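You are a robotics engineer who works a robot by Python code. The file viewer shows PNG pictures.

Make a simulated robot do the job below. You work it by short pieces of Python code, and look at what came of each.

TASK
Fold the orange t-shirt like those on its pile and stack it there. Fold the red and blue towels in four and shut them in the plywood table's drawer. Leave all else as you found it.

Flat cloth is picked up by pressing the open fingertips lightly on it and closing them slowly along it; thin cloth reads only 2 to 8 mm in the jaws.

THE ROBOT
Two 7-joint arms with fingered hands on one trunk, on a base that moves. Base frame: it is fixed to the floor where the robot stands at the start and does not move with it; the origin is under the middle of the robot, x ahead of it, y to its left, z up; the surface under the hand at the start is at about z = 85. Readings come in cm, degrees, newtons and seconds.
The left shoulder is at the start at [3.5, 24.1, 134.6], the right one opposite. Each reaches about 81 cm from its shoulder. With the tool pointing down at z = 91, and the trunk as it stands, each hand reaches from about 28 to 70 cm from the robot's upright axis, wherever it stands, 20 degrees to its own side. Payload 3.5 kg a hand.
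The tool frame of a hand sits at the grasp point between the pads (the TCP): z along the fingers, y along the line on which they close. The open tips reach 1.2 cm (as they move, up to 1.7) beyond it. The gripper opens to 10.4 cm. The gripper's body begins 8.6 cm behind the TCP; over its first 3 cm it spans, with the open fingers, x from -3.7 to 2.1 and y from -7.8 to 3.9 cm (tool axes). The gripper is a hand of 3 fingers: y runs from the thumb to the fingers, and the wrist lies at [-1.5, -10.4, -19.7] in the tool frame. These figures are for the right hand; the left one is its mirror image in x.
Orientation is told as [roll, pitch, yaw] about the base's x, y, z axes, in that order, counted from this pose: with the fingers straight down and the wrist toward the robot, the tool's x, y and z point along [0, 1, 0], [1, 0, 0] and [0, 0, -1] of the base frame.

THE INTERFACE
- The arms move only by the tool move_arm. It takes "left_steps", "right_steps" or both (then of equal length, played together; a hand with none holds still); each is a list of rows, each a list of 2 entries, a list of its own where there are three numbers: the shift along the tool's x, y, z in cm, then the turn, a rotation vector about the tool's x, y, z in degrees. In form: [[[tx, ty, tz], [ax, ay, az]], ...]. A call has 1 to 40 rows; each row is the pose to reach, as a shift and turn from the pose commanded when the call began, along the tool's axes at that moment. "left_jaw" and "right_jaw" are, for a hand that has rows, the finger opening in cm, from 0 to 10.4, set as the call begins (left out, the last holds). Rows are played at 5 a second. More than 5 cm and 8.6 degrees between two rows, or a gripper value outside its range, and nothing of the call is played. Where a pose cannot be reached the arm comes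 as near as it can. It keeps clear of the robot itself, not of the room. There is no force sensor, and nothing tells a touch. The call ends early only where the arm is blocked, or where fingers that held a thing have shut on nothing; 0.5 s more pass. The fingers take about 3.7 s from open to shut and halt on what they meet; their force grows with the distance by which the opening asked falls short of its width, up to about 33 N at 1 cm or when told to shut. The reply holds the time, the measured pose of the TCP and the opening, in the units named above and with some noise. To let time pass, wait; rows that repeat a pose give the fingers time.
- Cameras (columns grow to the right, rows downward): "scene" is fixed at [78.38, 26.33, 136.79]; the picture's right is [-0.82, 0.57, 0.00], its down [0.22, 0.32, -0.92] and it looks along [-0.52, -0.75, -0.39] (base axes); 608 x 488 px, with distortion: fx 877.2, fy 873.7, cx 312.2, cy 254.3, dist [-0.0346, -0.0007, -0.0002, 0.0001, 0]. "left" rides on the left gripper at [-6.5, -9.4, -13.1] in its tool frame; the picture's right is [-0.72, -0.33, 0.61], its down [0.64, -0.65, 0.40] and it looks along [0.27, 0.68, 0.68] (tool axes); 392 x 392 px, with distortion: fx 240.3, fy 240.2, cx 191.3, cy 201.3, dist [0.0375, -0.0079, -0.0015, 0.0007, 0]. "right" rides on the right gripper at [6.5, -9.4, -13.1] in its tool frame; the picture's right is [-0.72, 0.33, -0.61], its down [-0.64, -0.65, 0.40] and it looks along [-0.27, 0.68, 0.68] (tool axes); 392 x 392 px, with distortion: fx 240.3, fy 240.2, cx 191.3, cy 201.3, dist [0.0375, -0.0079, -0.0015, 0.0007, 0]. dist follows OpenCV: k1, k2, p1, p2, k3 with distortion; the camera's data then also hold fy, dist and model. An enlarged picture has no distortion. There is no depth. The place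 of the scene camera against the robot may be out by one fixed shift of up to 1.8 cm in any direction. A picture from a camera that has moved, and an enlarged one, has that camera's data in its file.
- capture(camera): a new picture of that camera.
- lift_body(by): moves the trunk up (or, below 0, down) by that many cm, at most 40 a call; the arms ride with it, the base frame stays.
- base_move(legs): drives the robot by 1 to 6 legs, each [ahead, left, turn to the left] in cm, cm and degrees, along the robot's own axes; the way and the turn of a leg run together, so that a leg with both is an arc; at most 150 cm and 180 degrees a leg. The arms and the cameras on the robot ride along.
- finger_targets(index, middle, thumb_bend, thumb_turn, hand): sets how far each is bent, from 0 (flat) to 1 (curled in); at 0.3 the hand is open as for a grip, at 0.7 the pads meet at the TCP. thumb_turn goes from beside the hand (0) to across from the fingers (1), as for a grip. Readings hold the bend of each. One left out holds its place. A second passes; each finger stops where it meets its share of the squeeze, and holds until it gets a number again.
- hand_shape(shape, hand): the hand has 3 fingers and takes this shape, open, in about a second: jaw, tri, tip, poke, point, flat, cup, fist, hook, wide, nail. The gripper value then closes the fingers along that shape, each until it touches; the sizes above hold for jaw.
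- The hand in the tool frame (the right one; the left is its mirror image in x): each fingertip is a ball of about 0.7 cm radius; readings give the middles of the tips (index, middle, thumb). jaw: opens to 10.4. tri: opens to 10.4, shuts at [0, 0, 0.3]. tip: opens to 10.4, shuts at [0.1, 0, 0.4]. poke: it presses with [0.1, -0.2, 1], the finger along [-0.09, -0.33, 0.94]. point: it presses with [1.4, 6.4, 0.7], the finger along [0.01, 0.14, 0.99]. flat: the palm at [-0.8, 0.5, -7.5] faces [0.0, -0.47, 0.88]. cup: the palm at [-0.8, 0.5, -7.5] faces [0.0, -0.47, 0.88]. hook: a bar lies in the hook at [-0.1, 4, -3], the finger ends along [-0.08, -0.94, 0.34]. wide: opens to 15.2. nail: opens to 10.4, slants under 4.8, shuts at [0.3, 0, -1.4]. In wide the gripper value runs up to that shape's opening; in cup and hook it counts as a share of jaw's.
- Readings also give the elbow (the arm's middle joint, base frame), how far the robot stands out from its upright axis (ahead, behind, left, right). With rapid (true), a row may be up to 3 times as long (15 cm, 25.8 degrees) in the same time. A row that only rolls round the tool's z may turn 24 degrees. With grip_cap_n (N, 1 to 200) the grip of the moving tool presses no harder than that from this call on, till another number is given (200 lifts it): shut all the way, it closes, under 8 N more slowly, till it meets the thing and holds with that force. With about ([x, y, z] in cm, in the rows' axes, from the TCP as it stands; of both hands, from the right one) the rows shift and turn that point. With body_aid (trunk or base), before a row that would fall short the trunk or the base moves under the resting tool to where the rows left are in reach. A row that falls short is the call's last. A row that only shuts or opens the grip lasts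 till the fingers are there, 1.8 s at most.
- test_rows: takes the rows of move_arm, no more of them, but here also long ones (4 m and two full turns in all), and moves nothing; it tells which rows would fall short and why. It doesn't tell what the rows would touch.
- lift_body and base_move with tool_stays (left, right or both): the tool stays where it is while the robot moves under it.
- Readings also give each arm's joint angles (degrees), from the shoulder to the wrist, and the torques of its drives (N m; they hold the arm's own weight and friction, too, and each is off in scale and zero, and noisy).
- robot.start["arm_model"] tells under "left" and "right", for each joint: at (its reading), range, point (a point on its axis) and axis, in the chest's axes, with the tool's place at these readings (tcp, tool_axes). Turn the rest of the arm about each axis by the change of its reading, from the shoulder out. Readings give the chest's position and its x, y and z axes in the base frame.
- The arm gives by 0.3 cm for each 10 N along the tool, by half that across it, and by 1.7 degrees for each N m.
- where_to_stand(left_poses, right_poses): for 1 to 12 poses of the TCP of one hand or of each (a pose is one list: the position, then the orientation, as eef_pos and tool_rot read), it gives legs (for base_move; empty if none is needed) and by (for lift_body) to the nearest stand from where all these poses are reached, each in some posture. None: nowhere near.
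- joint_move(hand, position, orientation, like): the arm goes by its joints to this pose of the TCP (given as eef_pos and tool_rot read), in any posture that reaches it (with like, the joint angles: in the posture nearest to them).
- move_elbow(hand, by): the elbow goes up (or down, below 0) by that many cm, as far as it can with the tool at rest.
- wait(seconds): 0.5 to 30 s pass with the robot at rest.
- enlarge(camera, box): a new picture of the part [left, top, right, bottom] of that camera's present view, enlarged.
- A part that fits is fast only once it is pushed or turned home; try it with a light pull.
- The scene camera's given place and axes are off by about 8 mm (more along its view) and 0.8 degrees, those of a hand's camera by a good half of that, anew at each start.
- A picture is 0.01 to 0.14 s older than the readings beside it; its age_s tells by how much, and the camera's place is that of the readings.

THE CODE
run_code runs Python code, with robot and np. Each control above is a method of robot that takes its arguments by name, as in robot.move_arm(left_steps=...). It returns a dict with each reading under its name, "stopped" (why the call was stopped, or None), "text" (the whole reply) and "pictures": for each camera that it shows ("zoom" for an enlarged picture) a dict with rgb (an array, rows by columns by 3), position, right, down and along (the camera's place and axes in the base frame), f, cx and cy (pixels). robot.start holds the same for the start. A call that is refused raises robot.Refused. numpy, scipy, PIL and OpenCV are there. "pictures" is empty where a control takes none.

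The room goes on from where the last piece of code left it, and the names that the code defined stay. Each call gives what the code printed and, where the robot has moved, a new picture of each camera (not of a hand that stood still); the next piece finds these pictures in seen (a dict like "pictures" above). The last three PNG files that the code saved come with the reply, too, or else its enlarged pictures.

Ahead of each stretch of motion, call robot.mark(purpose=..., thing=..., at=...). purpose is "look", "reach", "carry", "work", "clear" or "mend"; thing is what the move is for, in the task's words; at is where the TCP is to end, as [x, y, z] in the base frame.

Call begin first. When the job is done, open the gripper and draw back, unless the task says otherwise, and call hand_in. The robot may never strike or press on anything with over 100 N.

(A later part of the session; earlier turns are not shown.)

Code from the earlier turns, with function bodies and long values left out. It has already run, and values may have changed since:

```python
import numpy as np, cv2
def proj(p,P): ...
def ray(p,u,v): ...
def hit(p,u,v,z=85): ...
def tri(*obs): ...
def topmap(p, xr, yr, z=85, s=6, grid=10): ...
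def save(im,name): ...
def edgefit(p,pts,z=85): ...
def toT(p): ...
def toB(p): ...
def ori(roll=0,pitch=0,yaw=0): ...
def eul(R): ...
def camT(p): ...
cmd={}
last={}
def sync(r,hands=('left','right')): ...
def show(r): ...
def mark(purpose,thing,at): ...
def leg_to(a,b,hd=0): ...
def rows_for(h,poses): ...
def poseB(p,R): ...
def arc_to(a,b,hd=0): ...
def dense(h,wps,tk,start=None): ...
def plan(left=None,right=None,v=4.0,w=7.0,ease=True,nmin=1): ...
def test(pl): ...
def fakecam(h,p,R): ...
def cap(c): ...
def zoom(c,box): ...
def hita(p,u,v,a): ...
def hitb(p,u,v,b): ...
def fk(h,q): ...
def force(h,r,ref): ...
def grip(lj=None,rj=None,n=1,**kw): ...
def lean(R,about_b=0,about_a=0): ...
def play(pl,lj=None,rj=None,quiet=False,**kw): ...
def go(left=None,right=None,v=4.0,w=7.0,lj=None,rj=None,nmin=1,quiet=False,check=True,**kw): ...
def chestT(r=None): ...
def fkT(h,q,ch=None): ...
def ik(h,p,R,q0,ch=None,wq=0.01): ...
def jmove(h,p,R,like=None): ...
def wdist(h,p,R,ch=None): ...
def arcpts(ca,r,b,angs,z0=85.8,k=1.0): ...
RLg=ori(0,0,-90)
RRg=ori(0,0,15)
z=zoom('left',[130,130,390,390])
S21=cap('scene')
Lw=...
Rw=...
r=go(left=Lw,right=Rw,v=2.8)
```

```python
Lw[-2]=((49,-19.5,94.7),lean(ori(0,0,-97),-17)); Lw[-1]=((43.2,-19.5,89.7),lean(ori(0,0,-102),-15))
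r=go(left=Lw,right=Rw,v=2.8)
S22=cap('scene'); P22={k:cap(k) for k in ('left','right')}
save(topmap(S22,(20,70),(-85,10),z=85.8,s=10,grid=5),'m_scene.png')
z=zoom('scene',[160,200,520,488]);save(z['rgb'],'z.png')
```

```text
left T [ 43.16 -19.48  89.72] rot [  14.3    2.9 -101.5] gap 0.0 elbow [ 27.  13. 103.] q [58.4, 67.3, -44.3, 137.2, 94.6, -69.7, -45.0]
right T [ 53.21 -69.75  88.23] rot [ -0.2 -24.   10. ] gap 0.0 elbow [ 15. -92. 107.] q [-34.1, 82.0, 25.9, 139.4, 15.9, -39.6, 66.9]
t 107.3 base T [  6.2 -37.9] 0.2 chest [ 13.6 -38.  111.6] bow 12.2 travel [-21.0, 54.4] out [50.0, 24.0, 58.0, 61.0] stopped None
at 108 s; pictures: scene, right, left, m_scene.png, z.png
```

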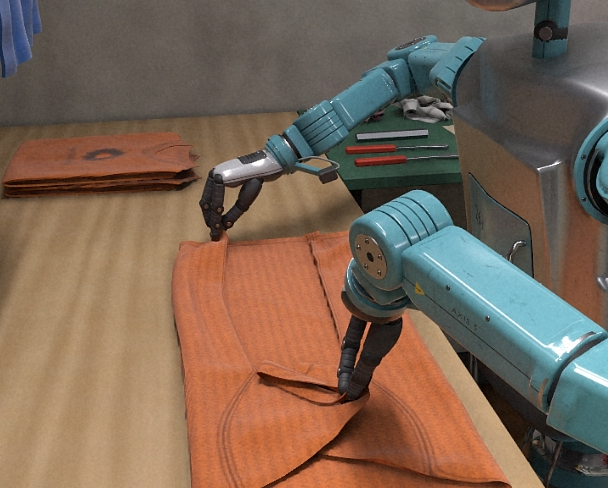

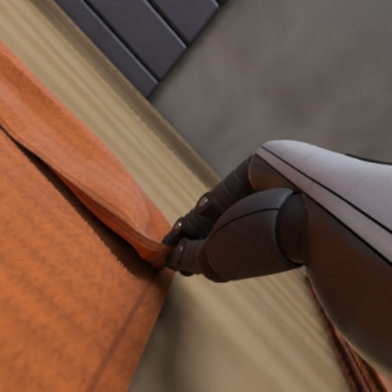

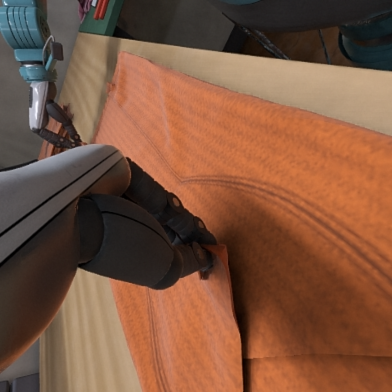

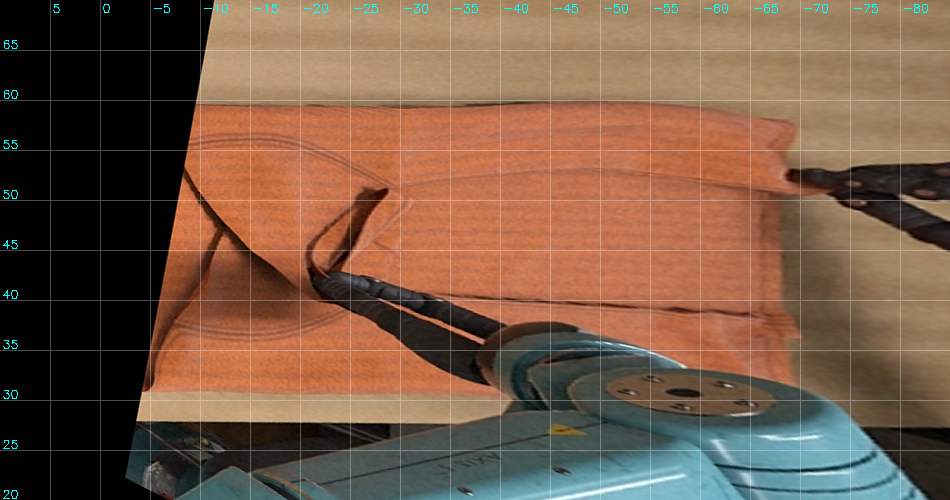

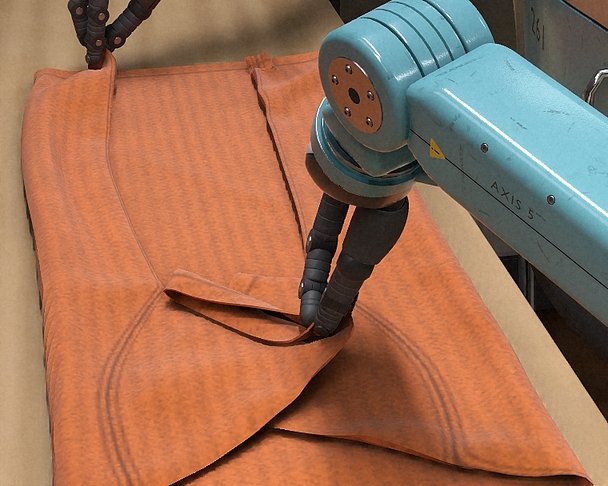

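```python
mark('work','orange t-shirt',[40.2,-19.5,88.9])
r=go(left=[((40.3,-19.5,89.0),lean(ori(0,0,-104),-10))],right=[((50.0,-69.8,88.0),ori(0,-20,12))],v=1.1,quiet=True)
S23=cap('scene')
save(topmap(S23,(20,70),(-85,10),z=85.8,s=10,grid=5),'m_scene.png')
show(last.copy())
```

```text
left T [ 40.31 -19.44  89.04] rot [   9.5    2.5 -103.9] gap 0.0 elbow [ 26.  13. 103.] q [57.2, 68.2, -44.8, 138.9, 98.0, -71.2, -44.8]
right T [ 50.04 -69.75  87.92] rot [ -0.1 -20.1  11.9] gap 0.0 elbow [ 12. -92. 106.] q [-40.9, 74.9, 35.7, 143.1, 28.8, -41.5, 51.3]
t 108.8 base T [  6.2 -37.9] 0.2 chest [ 13.6 -38.  111.6] bow 12.2 travel [-21.0, 54.4] out [47.0, 24.0, 58.0, 61.0] stopped None
at 109 s; pictures: scene, right, left, m_scene.png
```

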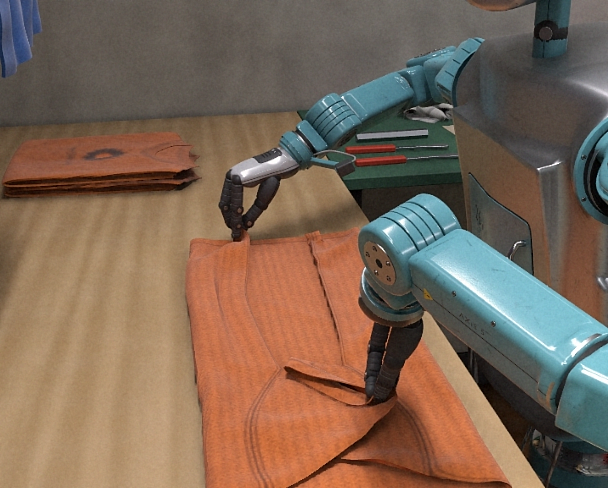

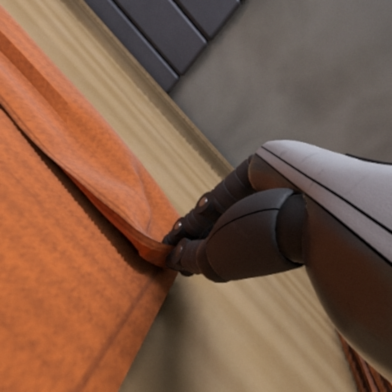

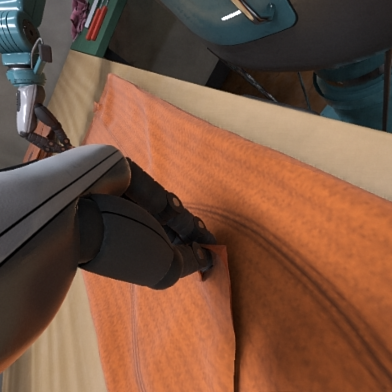

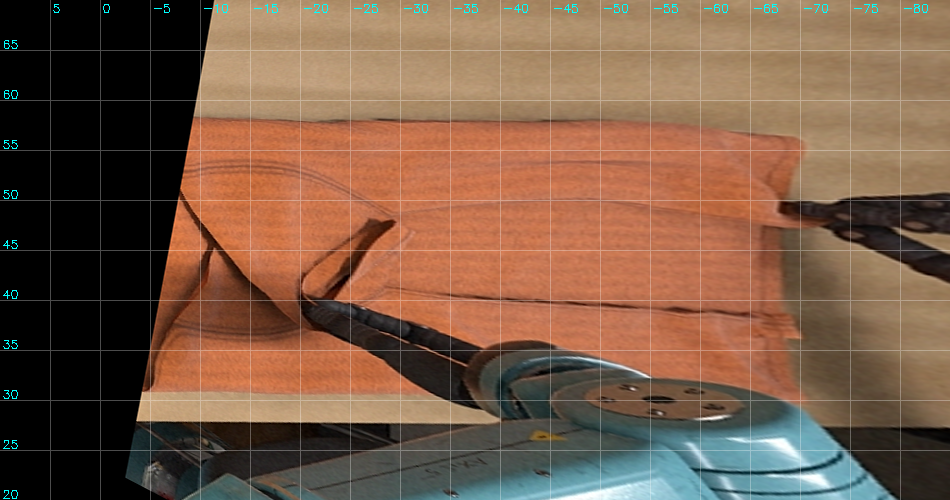

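```python
mark('clear','orange t-shirt',[41,-22,93])
r=go(left=[((40.2,-19.5,89.3),None),((40,-19.7,90.5),None),((41.5,-22,94),ori(0,0,-92))],right=[((50,-69.8,88.2),None),((50.3,-69.8,89.6),None),((53,-68,93),ori(0,-8,25))],v=1.3,w=6,lj=2.6,rj=2.6,quiet=True)
mark('reach','orange t-shirt',[50,-69,100])
r=robot.lift_body(by=12); sync(r); show(r)
S24=cap('scene'); P24={k:cap(k) for k in ('left','right')}
save(topmap(S24,(20,70),(-85,10),z=85.8,s=10,grid=5),'m_scene.png')
save(topmap(P24['left'],(20,70),(-85,10),z=85.8,s=10,grid=5),'m_left.png')
z=zoom('scene',[160,200,520,488]);save(z['rgb'],'z.png')
```

```text
left T [ 41.58 -22.   105.98] rot [ -0.3   0.  -92. ] gap 2.45 elbow [ 29.   9. 113.] q [58.4, 51.5, -39.1, 124.8, 99.8, -85.8, -27.1]
right T [ 53.07 -67.97 104.88] rot [ 0.  -8.2 24.8] gap 2.67 elbow [ 20. -90. 132.] q [-23.8, 111.3, 18.5, 123.4, 73.9, -27.5, 33.9]
t 113.1 base T [  6.2 -37.9] 0.2 chest [  9.7 -38.  123.6] bow 6.0 travel [-33.0, 42.4] out [53.0, 24.0, 54.0, 59.0] stopped None
at 113 s; pictures: scene, right, left, m_scene.png, m_left.png, z.png
```

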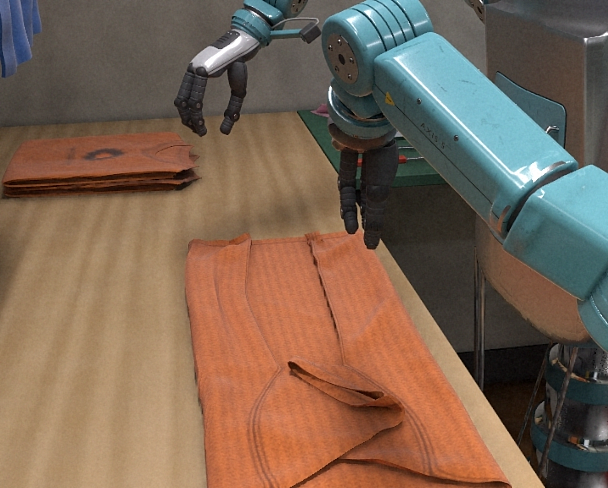

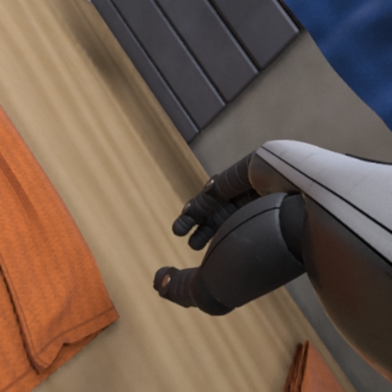

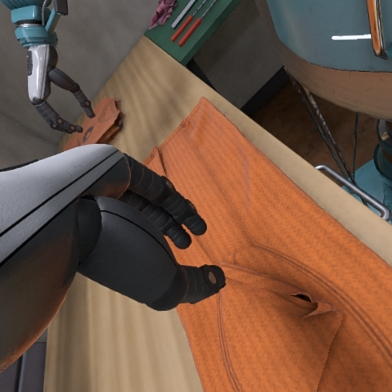

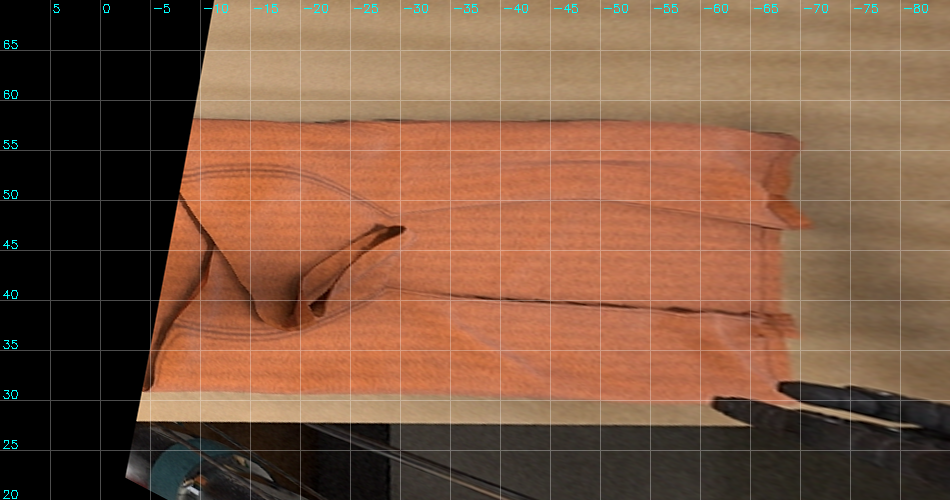

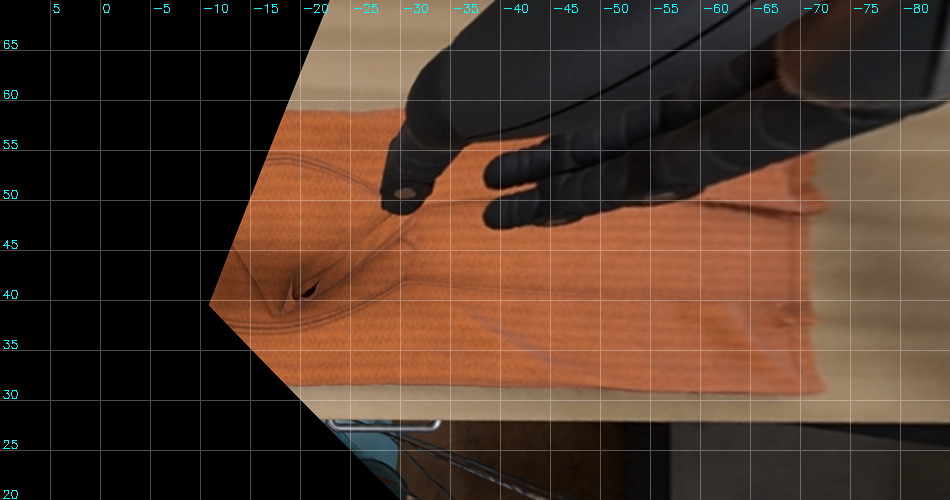

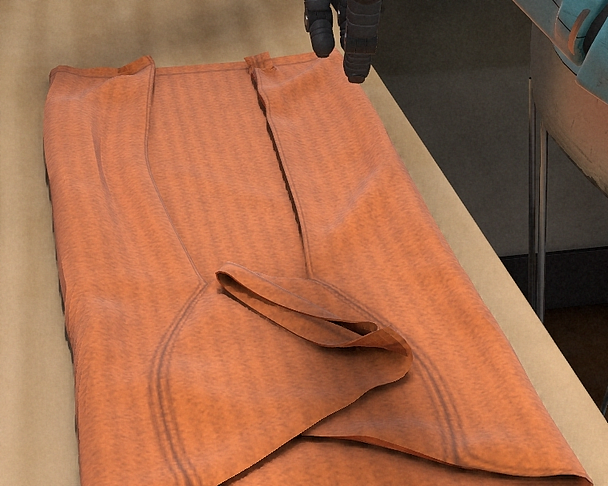

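```python
mark('reach','orange t-shirt',[52.5,-68.5,90.5])
r=robot.base_move(legs=[arc_to(3.5,-54,0)]); sync(r); show(r)
RLh=ori(0,0,-85); RRh=ori(0,0,85)
Lw=[((35.3,-68,90.5),RLh)]; Rw=[((52.8,-68.5,90.5),RRh)]
print(test(plan(left=Lw,right=Rw)))
r=go(left=Lw,right=Rw,lj=3.6,rj=3.6)
P25={k:cap(k) for k in ('left','right')}
save(topmap(P25['left'],(22,62),(-82,-42),z=85.7,s=18,grid=5),'m_left.png')
save(topmap(P25['right'],(22,62),(-82,-42),z=85.7,s=18,grid=5),'m_right.png')
```

```text
left T [ 38.95 -38.28 106.06] rot [ -0.2   0.  -92.3] gap 2.45 elbow [ 27.  -8. 113.] q [58.5, 51.6, -39.1, 124.9, 99.9, -85.8, -27.1]
right T [ 50.21 -84.31 104.92] rot [ 0.  -8.2 24.5] gap 2.67 elbow [  17. -106.  132.] q [-23.6, 111.3, 18.5, 123.5, 74.0, -27.7, 33.8]
t 114.9 base T [  3.  -54.1] 0.1 chest [  7.  -54.1 123.6] bow 6.0 travel [-33.0, 42.4] out [53.0, 24.0, 54.0, 60.0] stopped None
right hand would fall short: row 9, 10 (row 9: joint 1, 2, 5 at its end (1 is at the shoulder); short by 0.8 cm and 2.0 degrees; another posture of the arm reaches the last pose; with body_aid the robot looks for a place from which the rows are in reach)
left fingertips at the last pose, as now bent (base frame): [[3.0, -78.1, 90.1], [4.6, -78.7, 90.1], [4.9, -74.5, 90.2]]
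right fingertips at the last pose, as now bent (base frame): [[20.4, -82.1, 90.1], [21.9, -82.9, 90.1], [18.9, -86.0, 90.2]]
Traceback (most recent call last):
  File "code62", line 7, in <module>
    r=go(left=Lw,right=Rw,lj=3.6,rj=3.6)
  File "code33", line 22, in go
    if not t.startswith('every'): raise RuntimeError(t)
                                  ^^^^^^^^^^^^^^^^^^^^^
RuntimeError: right hand would fall short: row 9, 10 (row 9: joint 1, 2, 5 at its end (1 is at the shoulder); short by 0.8 cm and 2.0 degrees; another posture of the arm reaches the last pose; with body_aid the robot looks for a place from which the rows are in reach)
left fingertips at the last pose, as now bent (base frame): [[3.0, -78.1, 90.1], [4.6, -78.7, 90.1], [4.9, -74.5, 90.2]]
right fingertips at the last pose, as now bent (base frame): [[20.4, -82.1, 90.1], [21.9, -82.9, 90.1], [18.9, -86.0, 90.2]]
at 115 s; pictures: scene, right, left
```

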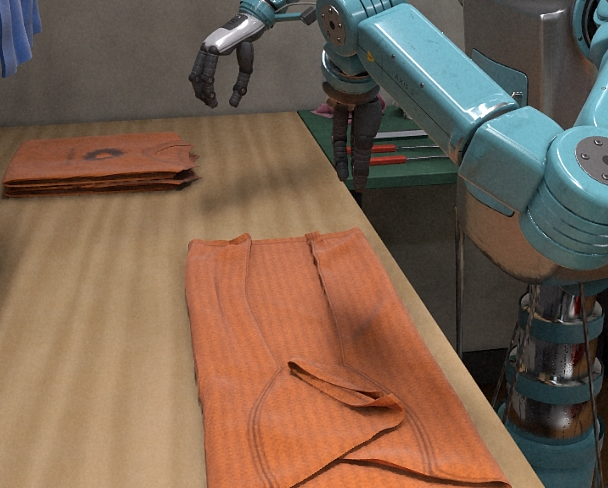

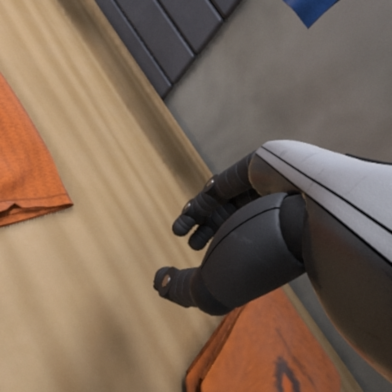

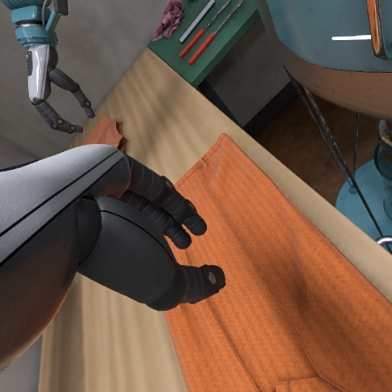

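```python
def jpath(h,q1,n=8):
    q0=np.array(last[h+'_joint angles']); c,C=chestT()
    for s_ in np.linspace(0,1,n):
        p,R,ax,pt=fk(h,q0+(q1-q0)*s_); print((c+C@p).round(1),'elbow',(c+C@pt[3]).round(0),'wrist',(c+C@pt[5]).round(0),eul(C@R).round(0))
tp=np.array([52.8,-68.5,95.])
q1,e=ik('right',tp,RRh,np.array([55,40,-25,80,80,-90,-60.])); print(q1.round(1),e); jpath('right',q1)
```

```text
[ 50.7  28.3 -33.9  89.4  75.7 -88.9 -47.6] 0.01008287732253616
[ 50.2 -84.3 104.9] elbow [  17. -106.  132.] wrist [ 39. -91. 123.] [-0. -8. 25.]
[ 50.7 -92.2 104.2] elbow [  13. -108.  128.] wrist [ 38. -96. 122.] [-4. -8. 19.]
[ 49.9 -96.4 101.3] elbow [  12. -108.  122.] wrist [  38. -100.  120.] [-4. -5. 17.]
[ 49.5 -96.3  97.3] elbow [  12. -107.  116.] wrist [  39. -101.  117.] [-2. -2. 20.]
[ 50.  -92.3  93.8] elbow [  15. -105.  111.] wrist [ 42. -99. 114.] [ 2.  0. 29.]
[ 51.2 -85.4  92. ] elbow [  19. -101.  107.] wrist [ 46. -95. 112.] [ 4.  0. 44.]
[ 52.4 -77.   92.5] elbow [ 24. -97. 105.] wrist [ 50. -88. 112.] [ 4. -1. 63.]
[ 52.8 -68.5  95. ] elbow [ 30. -91. 106.] wrist [ 53. -79. 115.] [ 0. -0. 85.]
at 115 s; pictures: none, as the robot has not moved
```

```python
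r=jmove('right',tp,RRh,q1)
r=go(left=[((36,-60,96),RLh),((35.3,-68,90.3),RLh)],right=[((52.8,-68.5,92.5),RRh),((52.8,-68.5,90.3),RRh)],lj=3.6,rj=3.6)
P25={k:cap(k) for k in ('left','right')}
save(topmap(P25['left'],(22,62),(-82,-42),z=85.7,s=18,grid=5),'m_left.png')
save(topmap(P25['right'],(22,62),(-82,-42),z=85.7,s=18,grid=5),'m_right.png')
```

```text
left T [ 38.95 -38.27 106.06] rot [ -0.2   0.  -92.3] gap 2.45 elbow [ 27.  -8. 113.] q [58.5, 51.6, -39.1, 124.9, 99.8, -85.8, -27.1]
right T [ 52.82 -68.5   95.01] rot [-0.  -0.2 85.1] gap 2.67 elbow [ 30. -91. 106.] q [50.8, 28.4, -34.1, 89.3, 76.1, -88.6, -47.8]
t 118.0 base T [  3.  -54.1] 0.1 chest [  7.  -54.1 123.6] bow 6.0 travel [-33.0, 42.4] out [56.0, 24.0, 54.0, 45.0] stopped None
left T [ 35.26 -67.96  90.31] rot [ -0.1   0.2 -85.2] gap 3.38 elbow [ 32. -31. 103.] q [52.5, 4.1, -73.3, 103.1, 48.1, -71.4, 0.3]
right T [ 52.76 -68.53  90.32] rot [ 0.1  0.3 85. ] gap 3.56 elbow [ 29. -91. 104.] q [47.0, 27.8, -35.6, 85.9, 73.7, -84.2, -52.3]
t 120.5 base T [  3.  -54.1] 0.1 chest [  7.  -54.1 123.6] bow 6.0 travel [-33.0, 42.4] out [56.0, 24.0, 30.0, 44.0] stopped None
at 121 s; pictures: scene, right, left, m_left.png, m_right.png
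```

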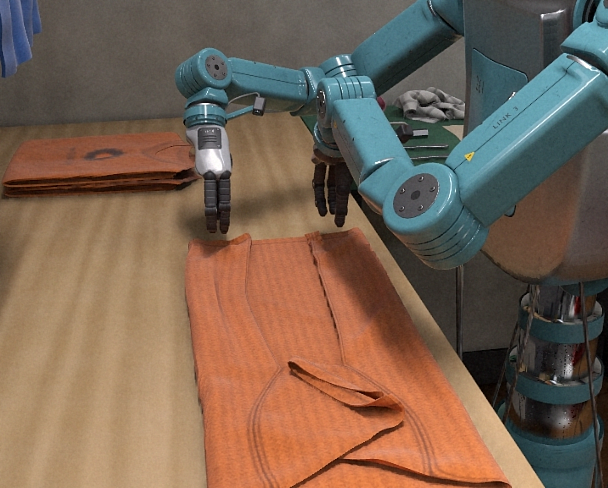

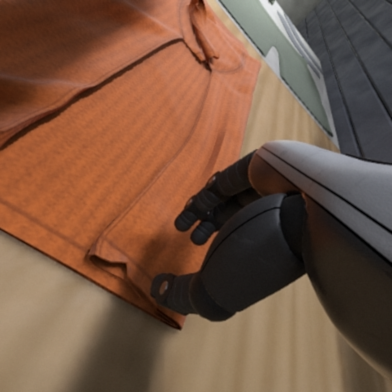

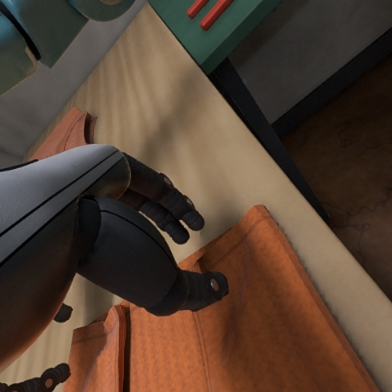

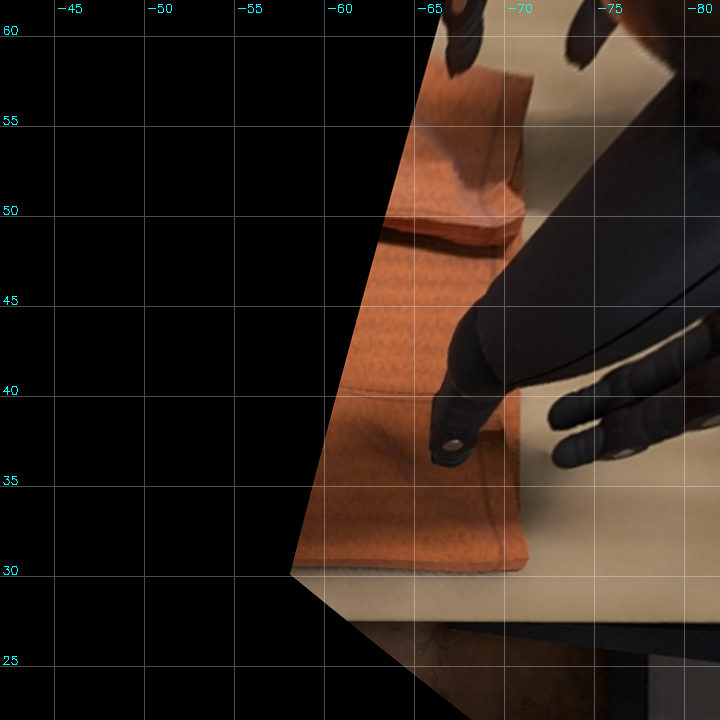

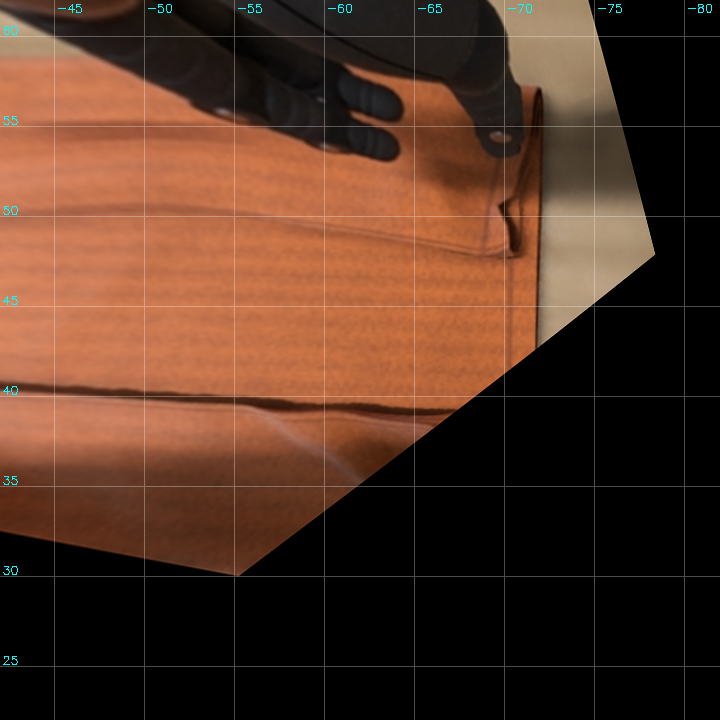

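```python
def pinch(hs,jaw_from,inner,dz=-0.05,n=7):
    # close while the inner side of each hand keeps its place; inner: +1 fingers, -1 thumb, 0 middle
    pl={}
    for h in hs:
        p,R=cmd[h]; d=R[:,1].copy(); d[2]=0; d=inner[h]*d*jaw_from/2+np.array([0,0,dz])
        pl[h]=[(p+d*min(1,(i+1)/5),R) for i in range(n)]
    return play(pl,0 if 'left' in hs else None,0 if 'right' in hs else None)
ref=dict(last)
RLh=ori(0,0,-88); RRh=ori(0,0,88)
mark('reach','orange t-shirt',[52.6,-68.1,86.35])
r=go(left=[((35.0,-67.9,88),RLh),((35.0,-67.9,86.35),RLh)],right=[((52.5,-68.1,88),RRh),((52.5,-68.1,86.35),RRh)],v=1.2,lj=3.1,rj=3.1)
for h in ('left','right'): print(force(h,r,ref))
mark('work','orange t-shirt',[52.5,-63,91])
r=pinch(('left','right'),3.1,{'left':-1,'right':1})
pL,pR=cmd['left'][0],cmd['right'][0]
r=go(left=[(pL+[0,0.8,2],None),(pL+[0,3.5,5],None)],right=[(pR+[0,0.8,2],None),(pR+[0,3.5,5],None)],v=1.5)
z=zoom('scene',[170,170,400,354]);z=zoom('right',[0,130,260,390])
```

```text
left T [ 34.96 -67.99  86.57] rot [  0.1  -0.2 -87.9] gap 3.16 elbow [ 31. -30. 102.] q [49.7, 4.9, -75.6, 98.9, 48.1, -65.8, -5.7]
right T [ 52.45 -68.12  86.45] rot [ 0.1  0.3 87.6] gap 3.07 elbow [ 28. -90. 103.] q [45.0, 26.1, -37.2, 81.0, 73.1, -81.2, -58.9]
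t 122.1 base T [  3.  -54.1] 0.1 chest [  7.  -54.1 123.6] bow 6.0 travel [-33.0, 42.4] out [55.0, 24.0, 30.0, 43.0] stopped None
(array([-0. , -0.5,  5.1]), array([-1.44,  1.63, -1.28, -1.55,  0.01, -0.65, -0.01]))
(array([ 0.2, -1.3,  2.7]), array([-1.2 , -0.57, -0.93, -0.3 , -0.21, -0.12,  0.  ]))
left T [ 34.92 -66.43  86.57] rot [  0.1  -0.1 -87.9] gap 0.0 elbow [ 30. -29. 102.] q [49.4, 7.8, -75.2, 101.8, 48.6, -66.0, -5.8]
right T [ 52.54 -66.62  86.53] rot [-0.2  0.2 88.1] gap 0.0 elbow [ 29. -89. 103.] q [45.6, 24.4, -38.1, 80.6, 72.1, -80.9, -58.1]
t 124.1 base T [  3.  -54.1] 0.1 chest [  7.  -54.1 123.6] bow 5.9 travel [-33.0, 42.4] out [56.0, 24.0, 31.0, 42.0] stopped None
left T [ 34.93 -62.8   91.32] rot [  0.    0.1 -87.9] gap 0.0 elbow [ 32. -26. 104.] q [52.5, 13.4, -71.1, 112.4, 53.3, -72.6, -2.8]
right T [ 52.56 -63.07  91.31] rot [ 0.   0.2 88.1] gap 0.0 elbow [ 31. -88. 104.] q [50.0, 21.4, -39.0, 85.0, 71.1, -84.7, -49.4]
t 126.5 base T [  3.  -54.1] 0.1 chest [  7.  -54.1 123.6] bow 6.0 travel [-33.0, 42.4] out [56.0, 24.0, 35.0, 41.0] stopped None
at 127 s; pictures: scene, right, left, 256_zoom.png, 257_zoom.png
```

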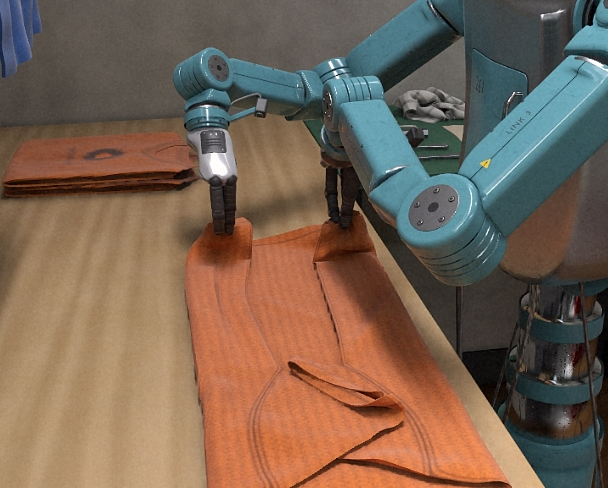

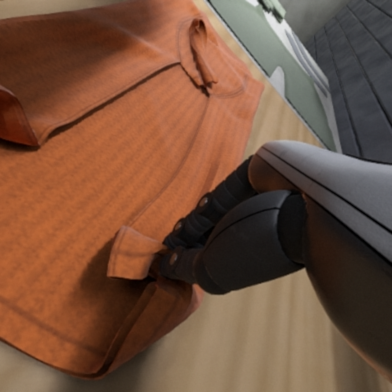

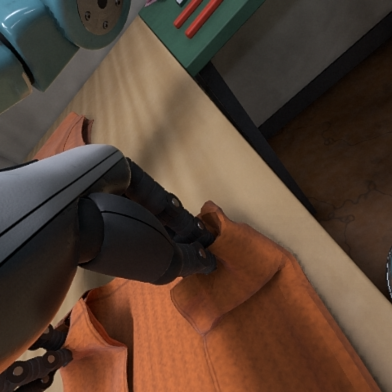

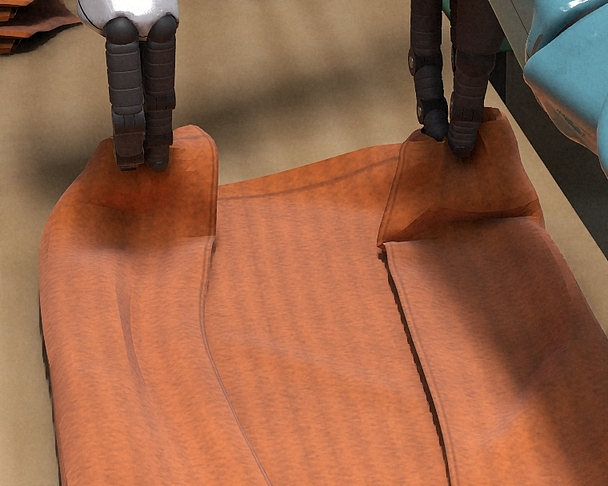

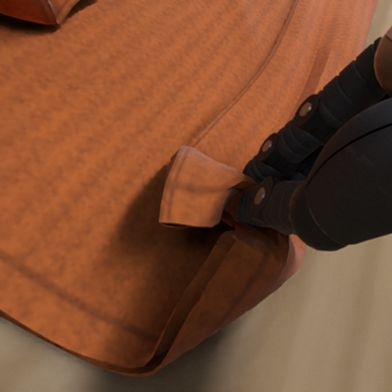

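```python
z=zoom('scene',[290,190,390,270]);z=zoom('left',[30,180,300,392]);z=zoom('right',[0,30,130,160])
print(last['left_fingertips'],last['right_fingertips'])
```

```text
[[-0.71, 0.37, 0.4], [1.06, 0.13, 0.29], [0.08, -0.75, 0.35]] [[0.69, 0.31, 0.33], [-0.9, 0.22, 0.36], [0.1, -1.12, 0.43]]
at 127 s; pictures: 259_zoom.png, 260_zoom.png, 261_zoom.png
```

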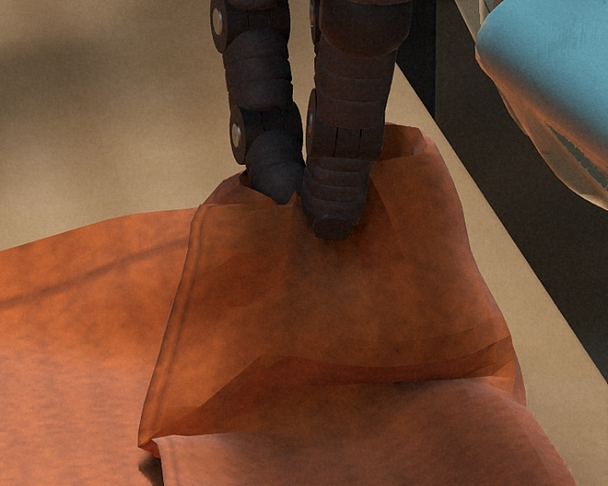

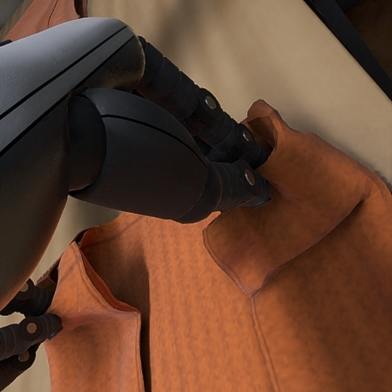

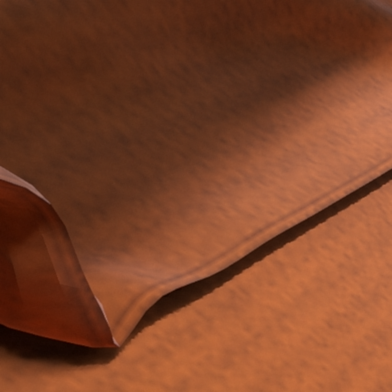

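```python
mark('work','orange t-shirt',[52.5,-54,100])
r=go(left=[((34.9,-54.3,100),None)],right=[((52.6,-54.5,100),None)],v=2.5)
z=zoom('scene',[160,140,440,364]);z=zoom('right',[0,130,260,390])
```

```text
left T [ 34.88 -54.29  99.96] rot [  0.    0.1 -87.9] gap 0.0 elbow [ 32. -19. 108.] q [58.6, 26.6, -59.6, 128.5, 68.9, -81.1, -0.1]
right T [ 52.59 -54.52  99.94] rot [-0.   0.3 88.1] gap 0.0 elbow [ 35. -82. 108.] q [61.7, 11.1, -43.1, 84.3, 70.0, -88.9, -35.4]
t 128.4 base T [  3.  -54.1] 0.1 chest [  7.  -54.1 123.7] bow 6.0 travel [-33.0, 42.4] out [56.0, 24.0, 42.0, 35.0] stopped None
at 129 s; pictures: scene, right, left, 264_zoom.png, 265_zoom.png
```

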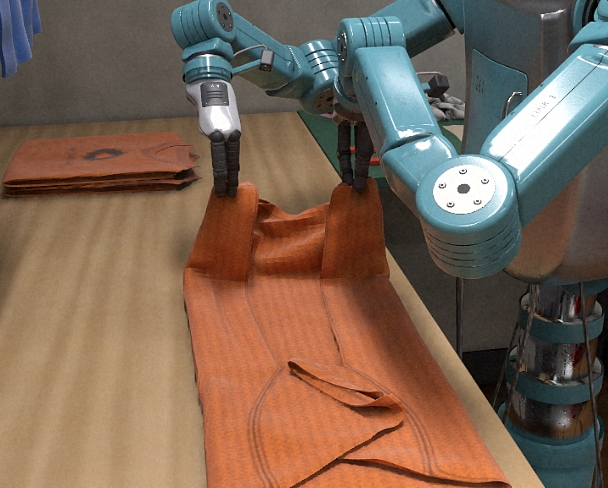

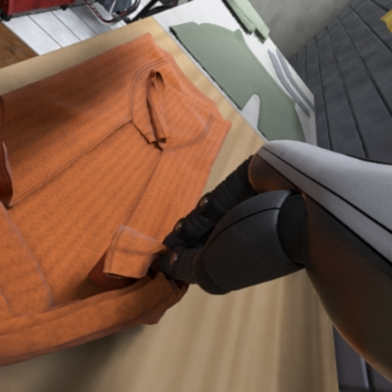

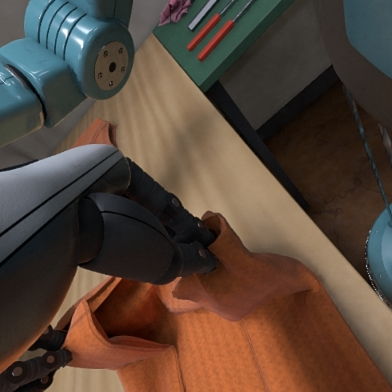

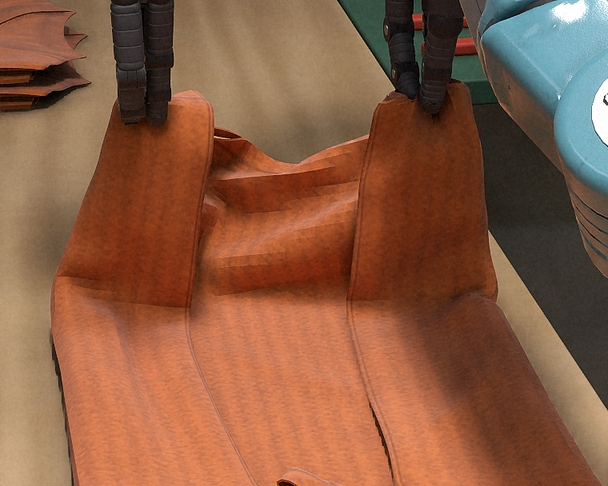

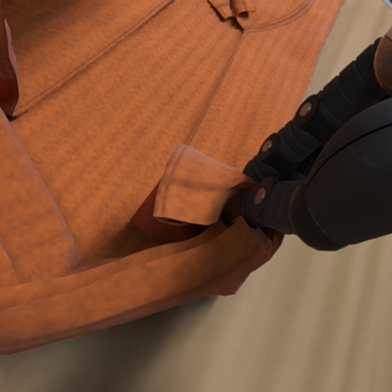

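```python
mark('mend','orange t-shirt',[52.6,-66.8,87.3])
r=go(left=[((34.7,-63,91.3),None),((34.7,-66.6,87.4),None)],right=[((52.8,-63.2,91.3),None),((52.8,-66.8,87.4),None)],v=2.5,quiet=True)
r=go(left=[((34.7,-66.9,87.5),None),((34.5,-67.3,88.6),None),((32,-67.6,90.5),None)],right=[((52.8,-67.1,87.5),None),((53,-67.5,88.6),None),((55.6,-67.8,90.5),None)],v=1.1,lj=3.2,rj=3.2)
P26={k:cap(k) for k in ('left','right')}
save(topmap(P26['left'],(22,62),(-82,-42),z=85.7,s=18,grid=5),'m_left.png')
save(topmap(P26['right'],(22,62),(-82,-42),z=85.7,s=18,grid=5),'m_right.png')
z=zoom('scene',[170,170,400,354]);save(z['rgb'],'z.png')
```

```text
left T [ 31.98 -67.55  90.5 ] rot [  0.    0.1 -87.9] gap 3.16 elbow [ 31. -30. 102.] q [50.8, 4.9, -75.0, 108.8, 46.6, -73.3, 2.1]
right T [ 55.57 -67.84  90.48] rot [ 0.   0.2 88.1] gap 3.35 elbow [ 31. -89. 106.] q [53.3, 23.9, -38.3, 74.7, 75.5, -84.5, -59.2]
t 132.8 base T [  3.  -54.1] 0.1 chest [  7.  -54.1 123.7] bow 6.0 travel [-33.0, 42.4] out [58.0, 24.0, 30.0, 42.0] stopped None
at 133 s; pictures: scene, right, left, m_left.png, m_right.png, z.png
```

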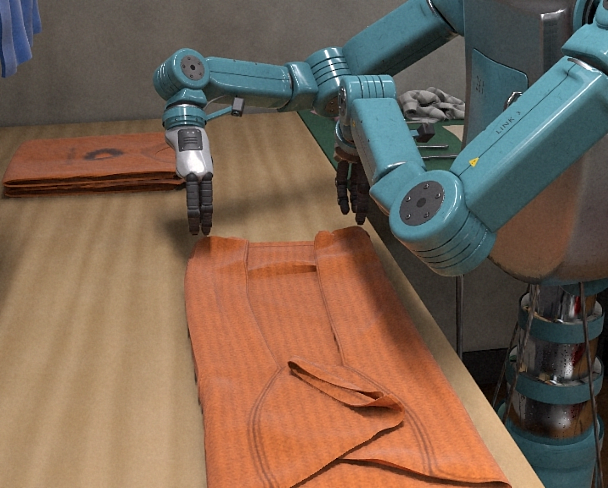

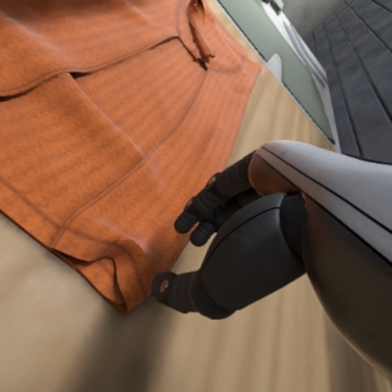

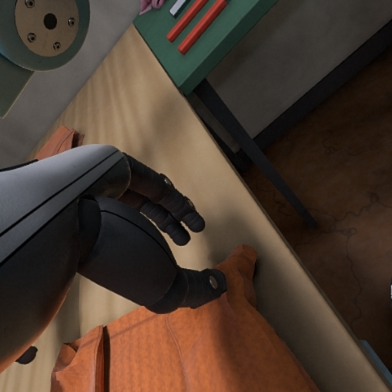

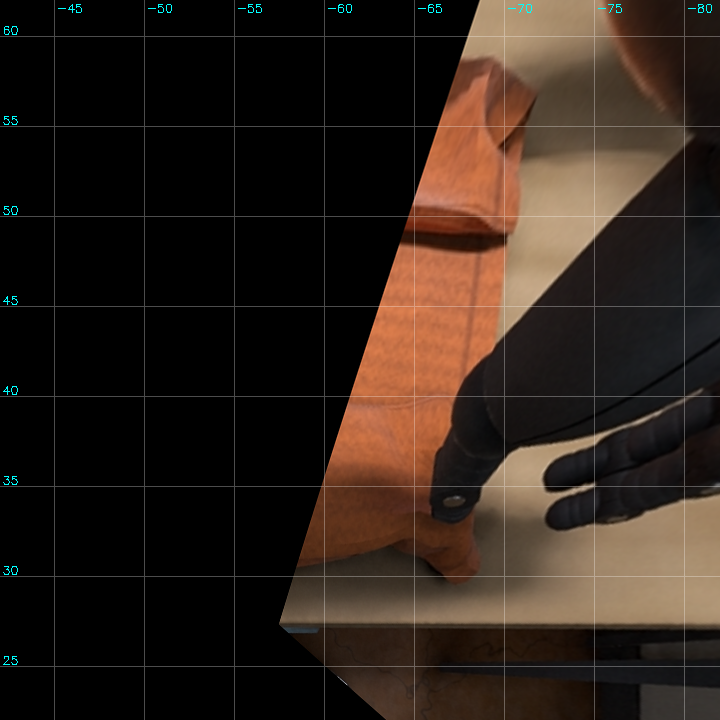

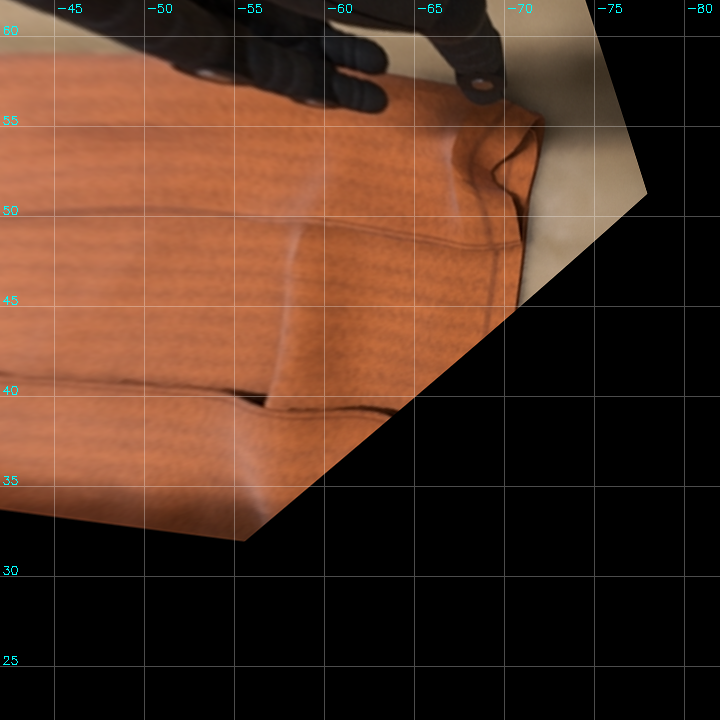

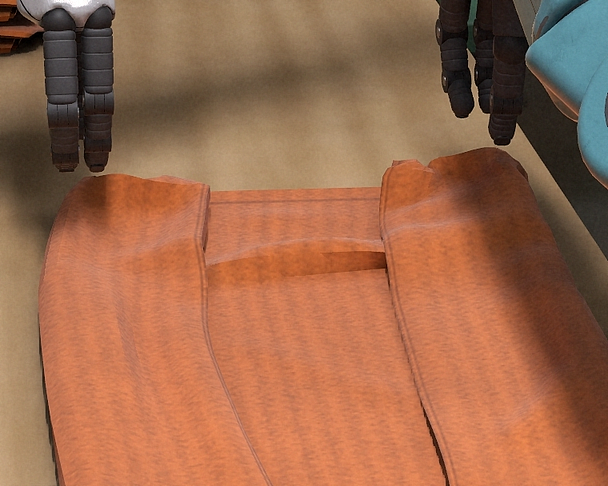

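```python
ref=dict(last)
RLh=ori(0,0,-102); RRh=ori(0,0,102)
mark('mend','orange t-shirt',[55.2,-68.4,86.3])
r=go(left=[((32.0,-65.8,89.2),RLh),((32.0,-65.8,86.3),RLh)],right=[((55.3,-68.5,89.2),RRh),((55.3,-68.5,86.3),RRh)],v=1.2,lj=4.2,rj=4.2,quiet=True)
for h in ('left','right'): print(force(h,r,ref))
z=zoom('left',[130,170,330,370]);z=zoom('right',[60,170,260,370])
```

```text
(array([-0. ,  0.6,  4.1]), array([-0.6 ,  0.62, -1.37, -1.04, -0.21, -0.48, -0.05]))
(array([ 0.3, -1.1,  3.9]), array([-1.75, -0.59, -1.15, -0.81, -0.32, -0.19, -0.07]))
at 134 s; pictures: scene, right, left, 277_zoom.png, 278_zoom.png
```

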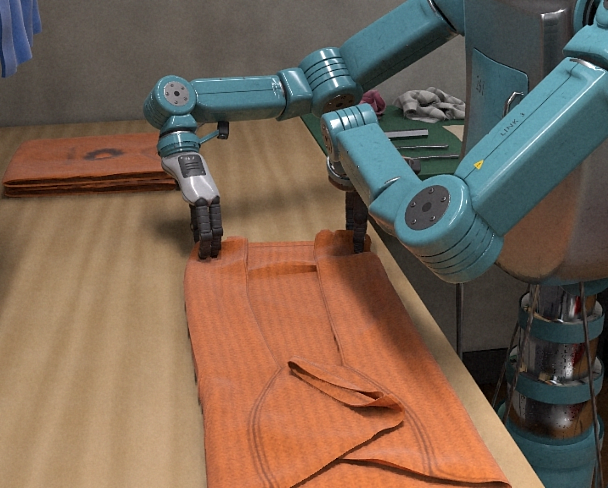

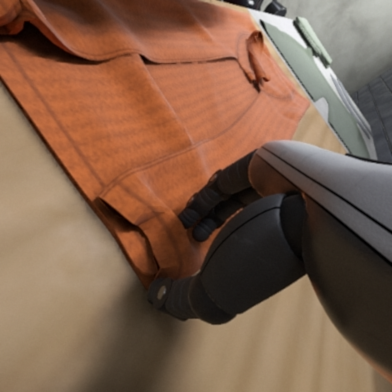

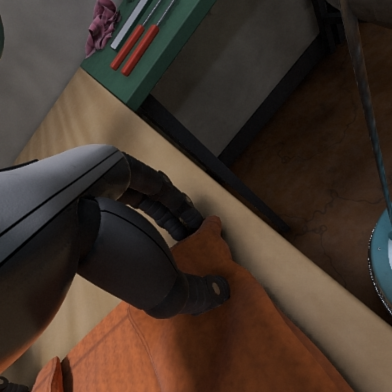

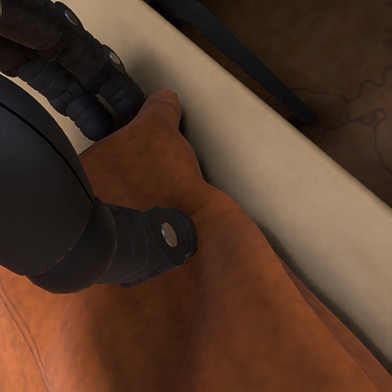

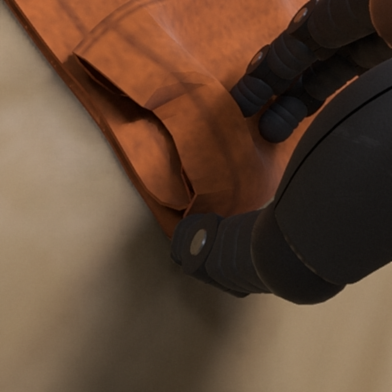

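```python
mark('work','orange t-shirt',[56,-55,99])
r=pinch(('left','right'),4.2,{'left':-0.6,'right':0.6},n=8)
pL,pR=cmd['left'][0],cmd['right'][0]
RLh=ori(0,0,-90); RRh=ori(0,0,90)
r=go(left=[(pL+[-0.3,0,2.5],None),((31.7,-61.5,92),RLh)],right=[(pR+[0.3,0.3,2.5],None),((56,-63,92),RRh)],v=1.6)
z=zoom('scene',[160,140,440,364]);z=zoom('right',[0,130,260,390]);z=zoom('left',[30,180,300,392])
```

```text
left T [ 32.14 -64.61  86.57] rot [ 2.00e-01  1.00e-01 -1.02e+02] gap 0.0 elbow [ 31. -27. 102.] q [50.6, 10.4, -76.8, 104.2, 58.4, -66.8, -19.3]
right T [ 54.99 -67.26  86.51] rot [-2.000e-01 -1.000e-01  1.019e+02] gap 0.0 elbow [ 32. -86. 106.] q [54.8, 19.4, -41.2, 62.4, 77.8, -87.0, -78.1]
t 136.6 base T [  3.  -54.1] 0.1 chest [  6.9 -54.1 123.7] bow 5.9 travel [-33.0, 42.4] out [60.0, 24.0, 32.0, 40.0] stopped None
left T [ 31.71 -61.48  92.08] rot [  0.1  -0.2 -89.9] gap 0.0 elbow [ 31. -24. 103.] q [51.1, 16.0, -72.0, 120.2, 52.2, -74.5, -0.1]
right T [ 56.03 -63.04  92.  ] rot [ 0.1  0.4 89.8] gap 0.0 elbow [ 33. -86. 107.] q [56.6, 17.8, -40.2, 72.5, 73.1, -85.1, -56.2]
t 138.7 base T [  3.  -54.1] 0.1 chest [  7.  -54.1 123.7] bow 6.0 travel [-33.0, 42.4] out [59.0, 24.0, 36.0, 39.0] stopped None
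at 139 s; pictures: scene, right, left, 283_zoom.png, 284_zoom.png, 285_zoom.png
```

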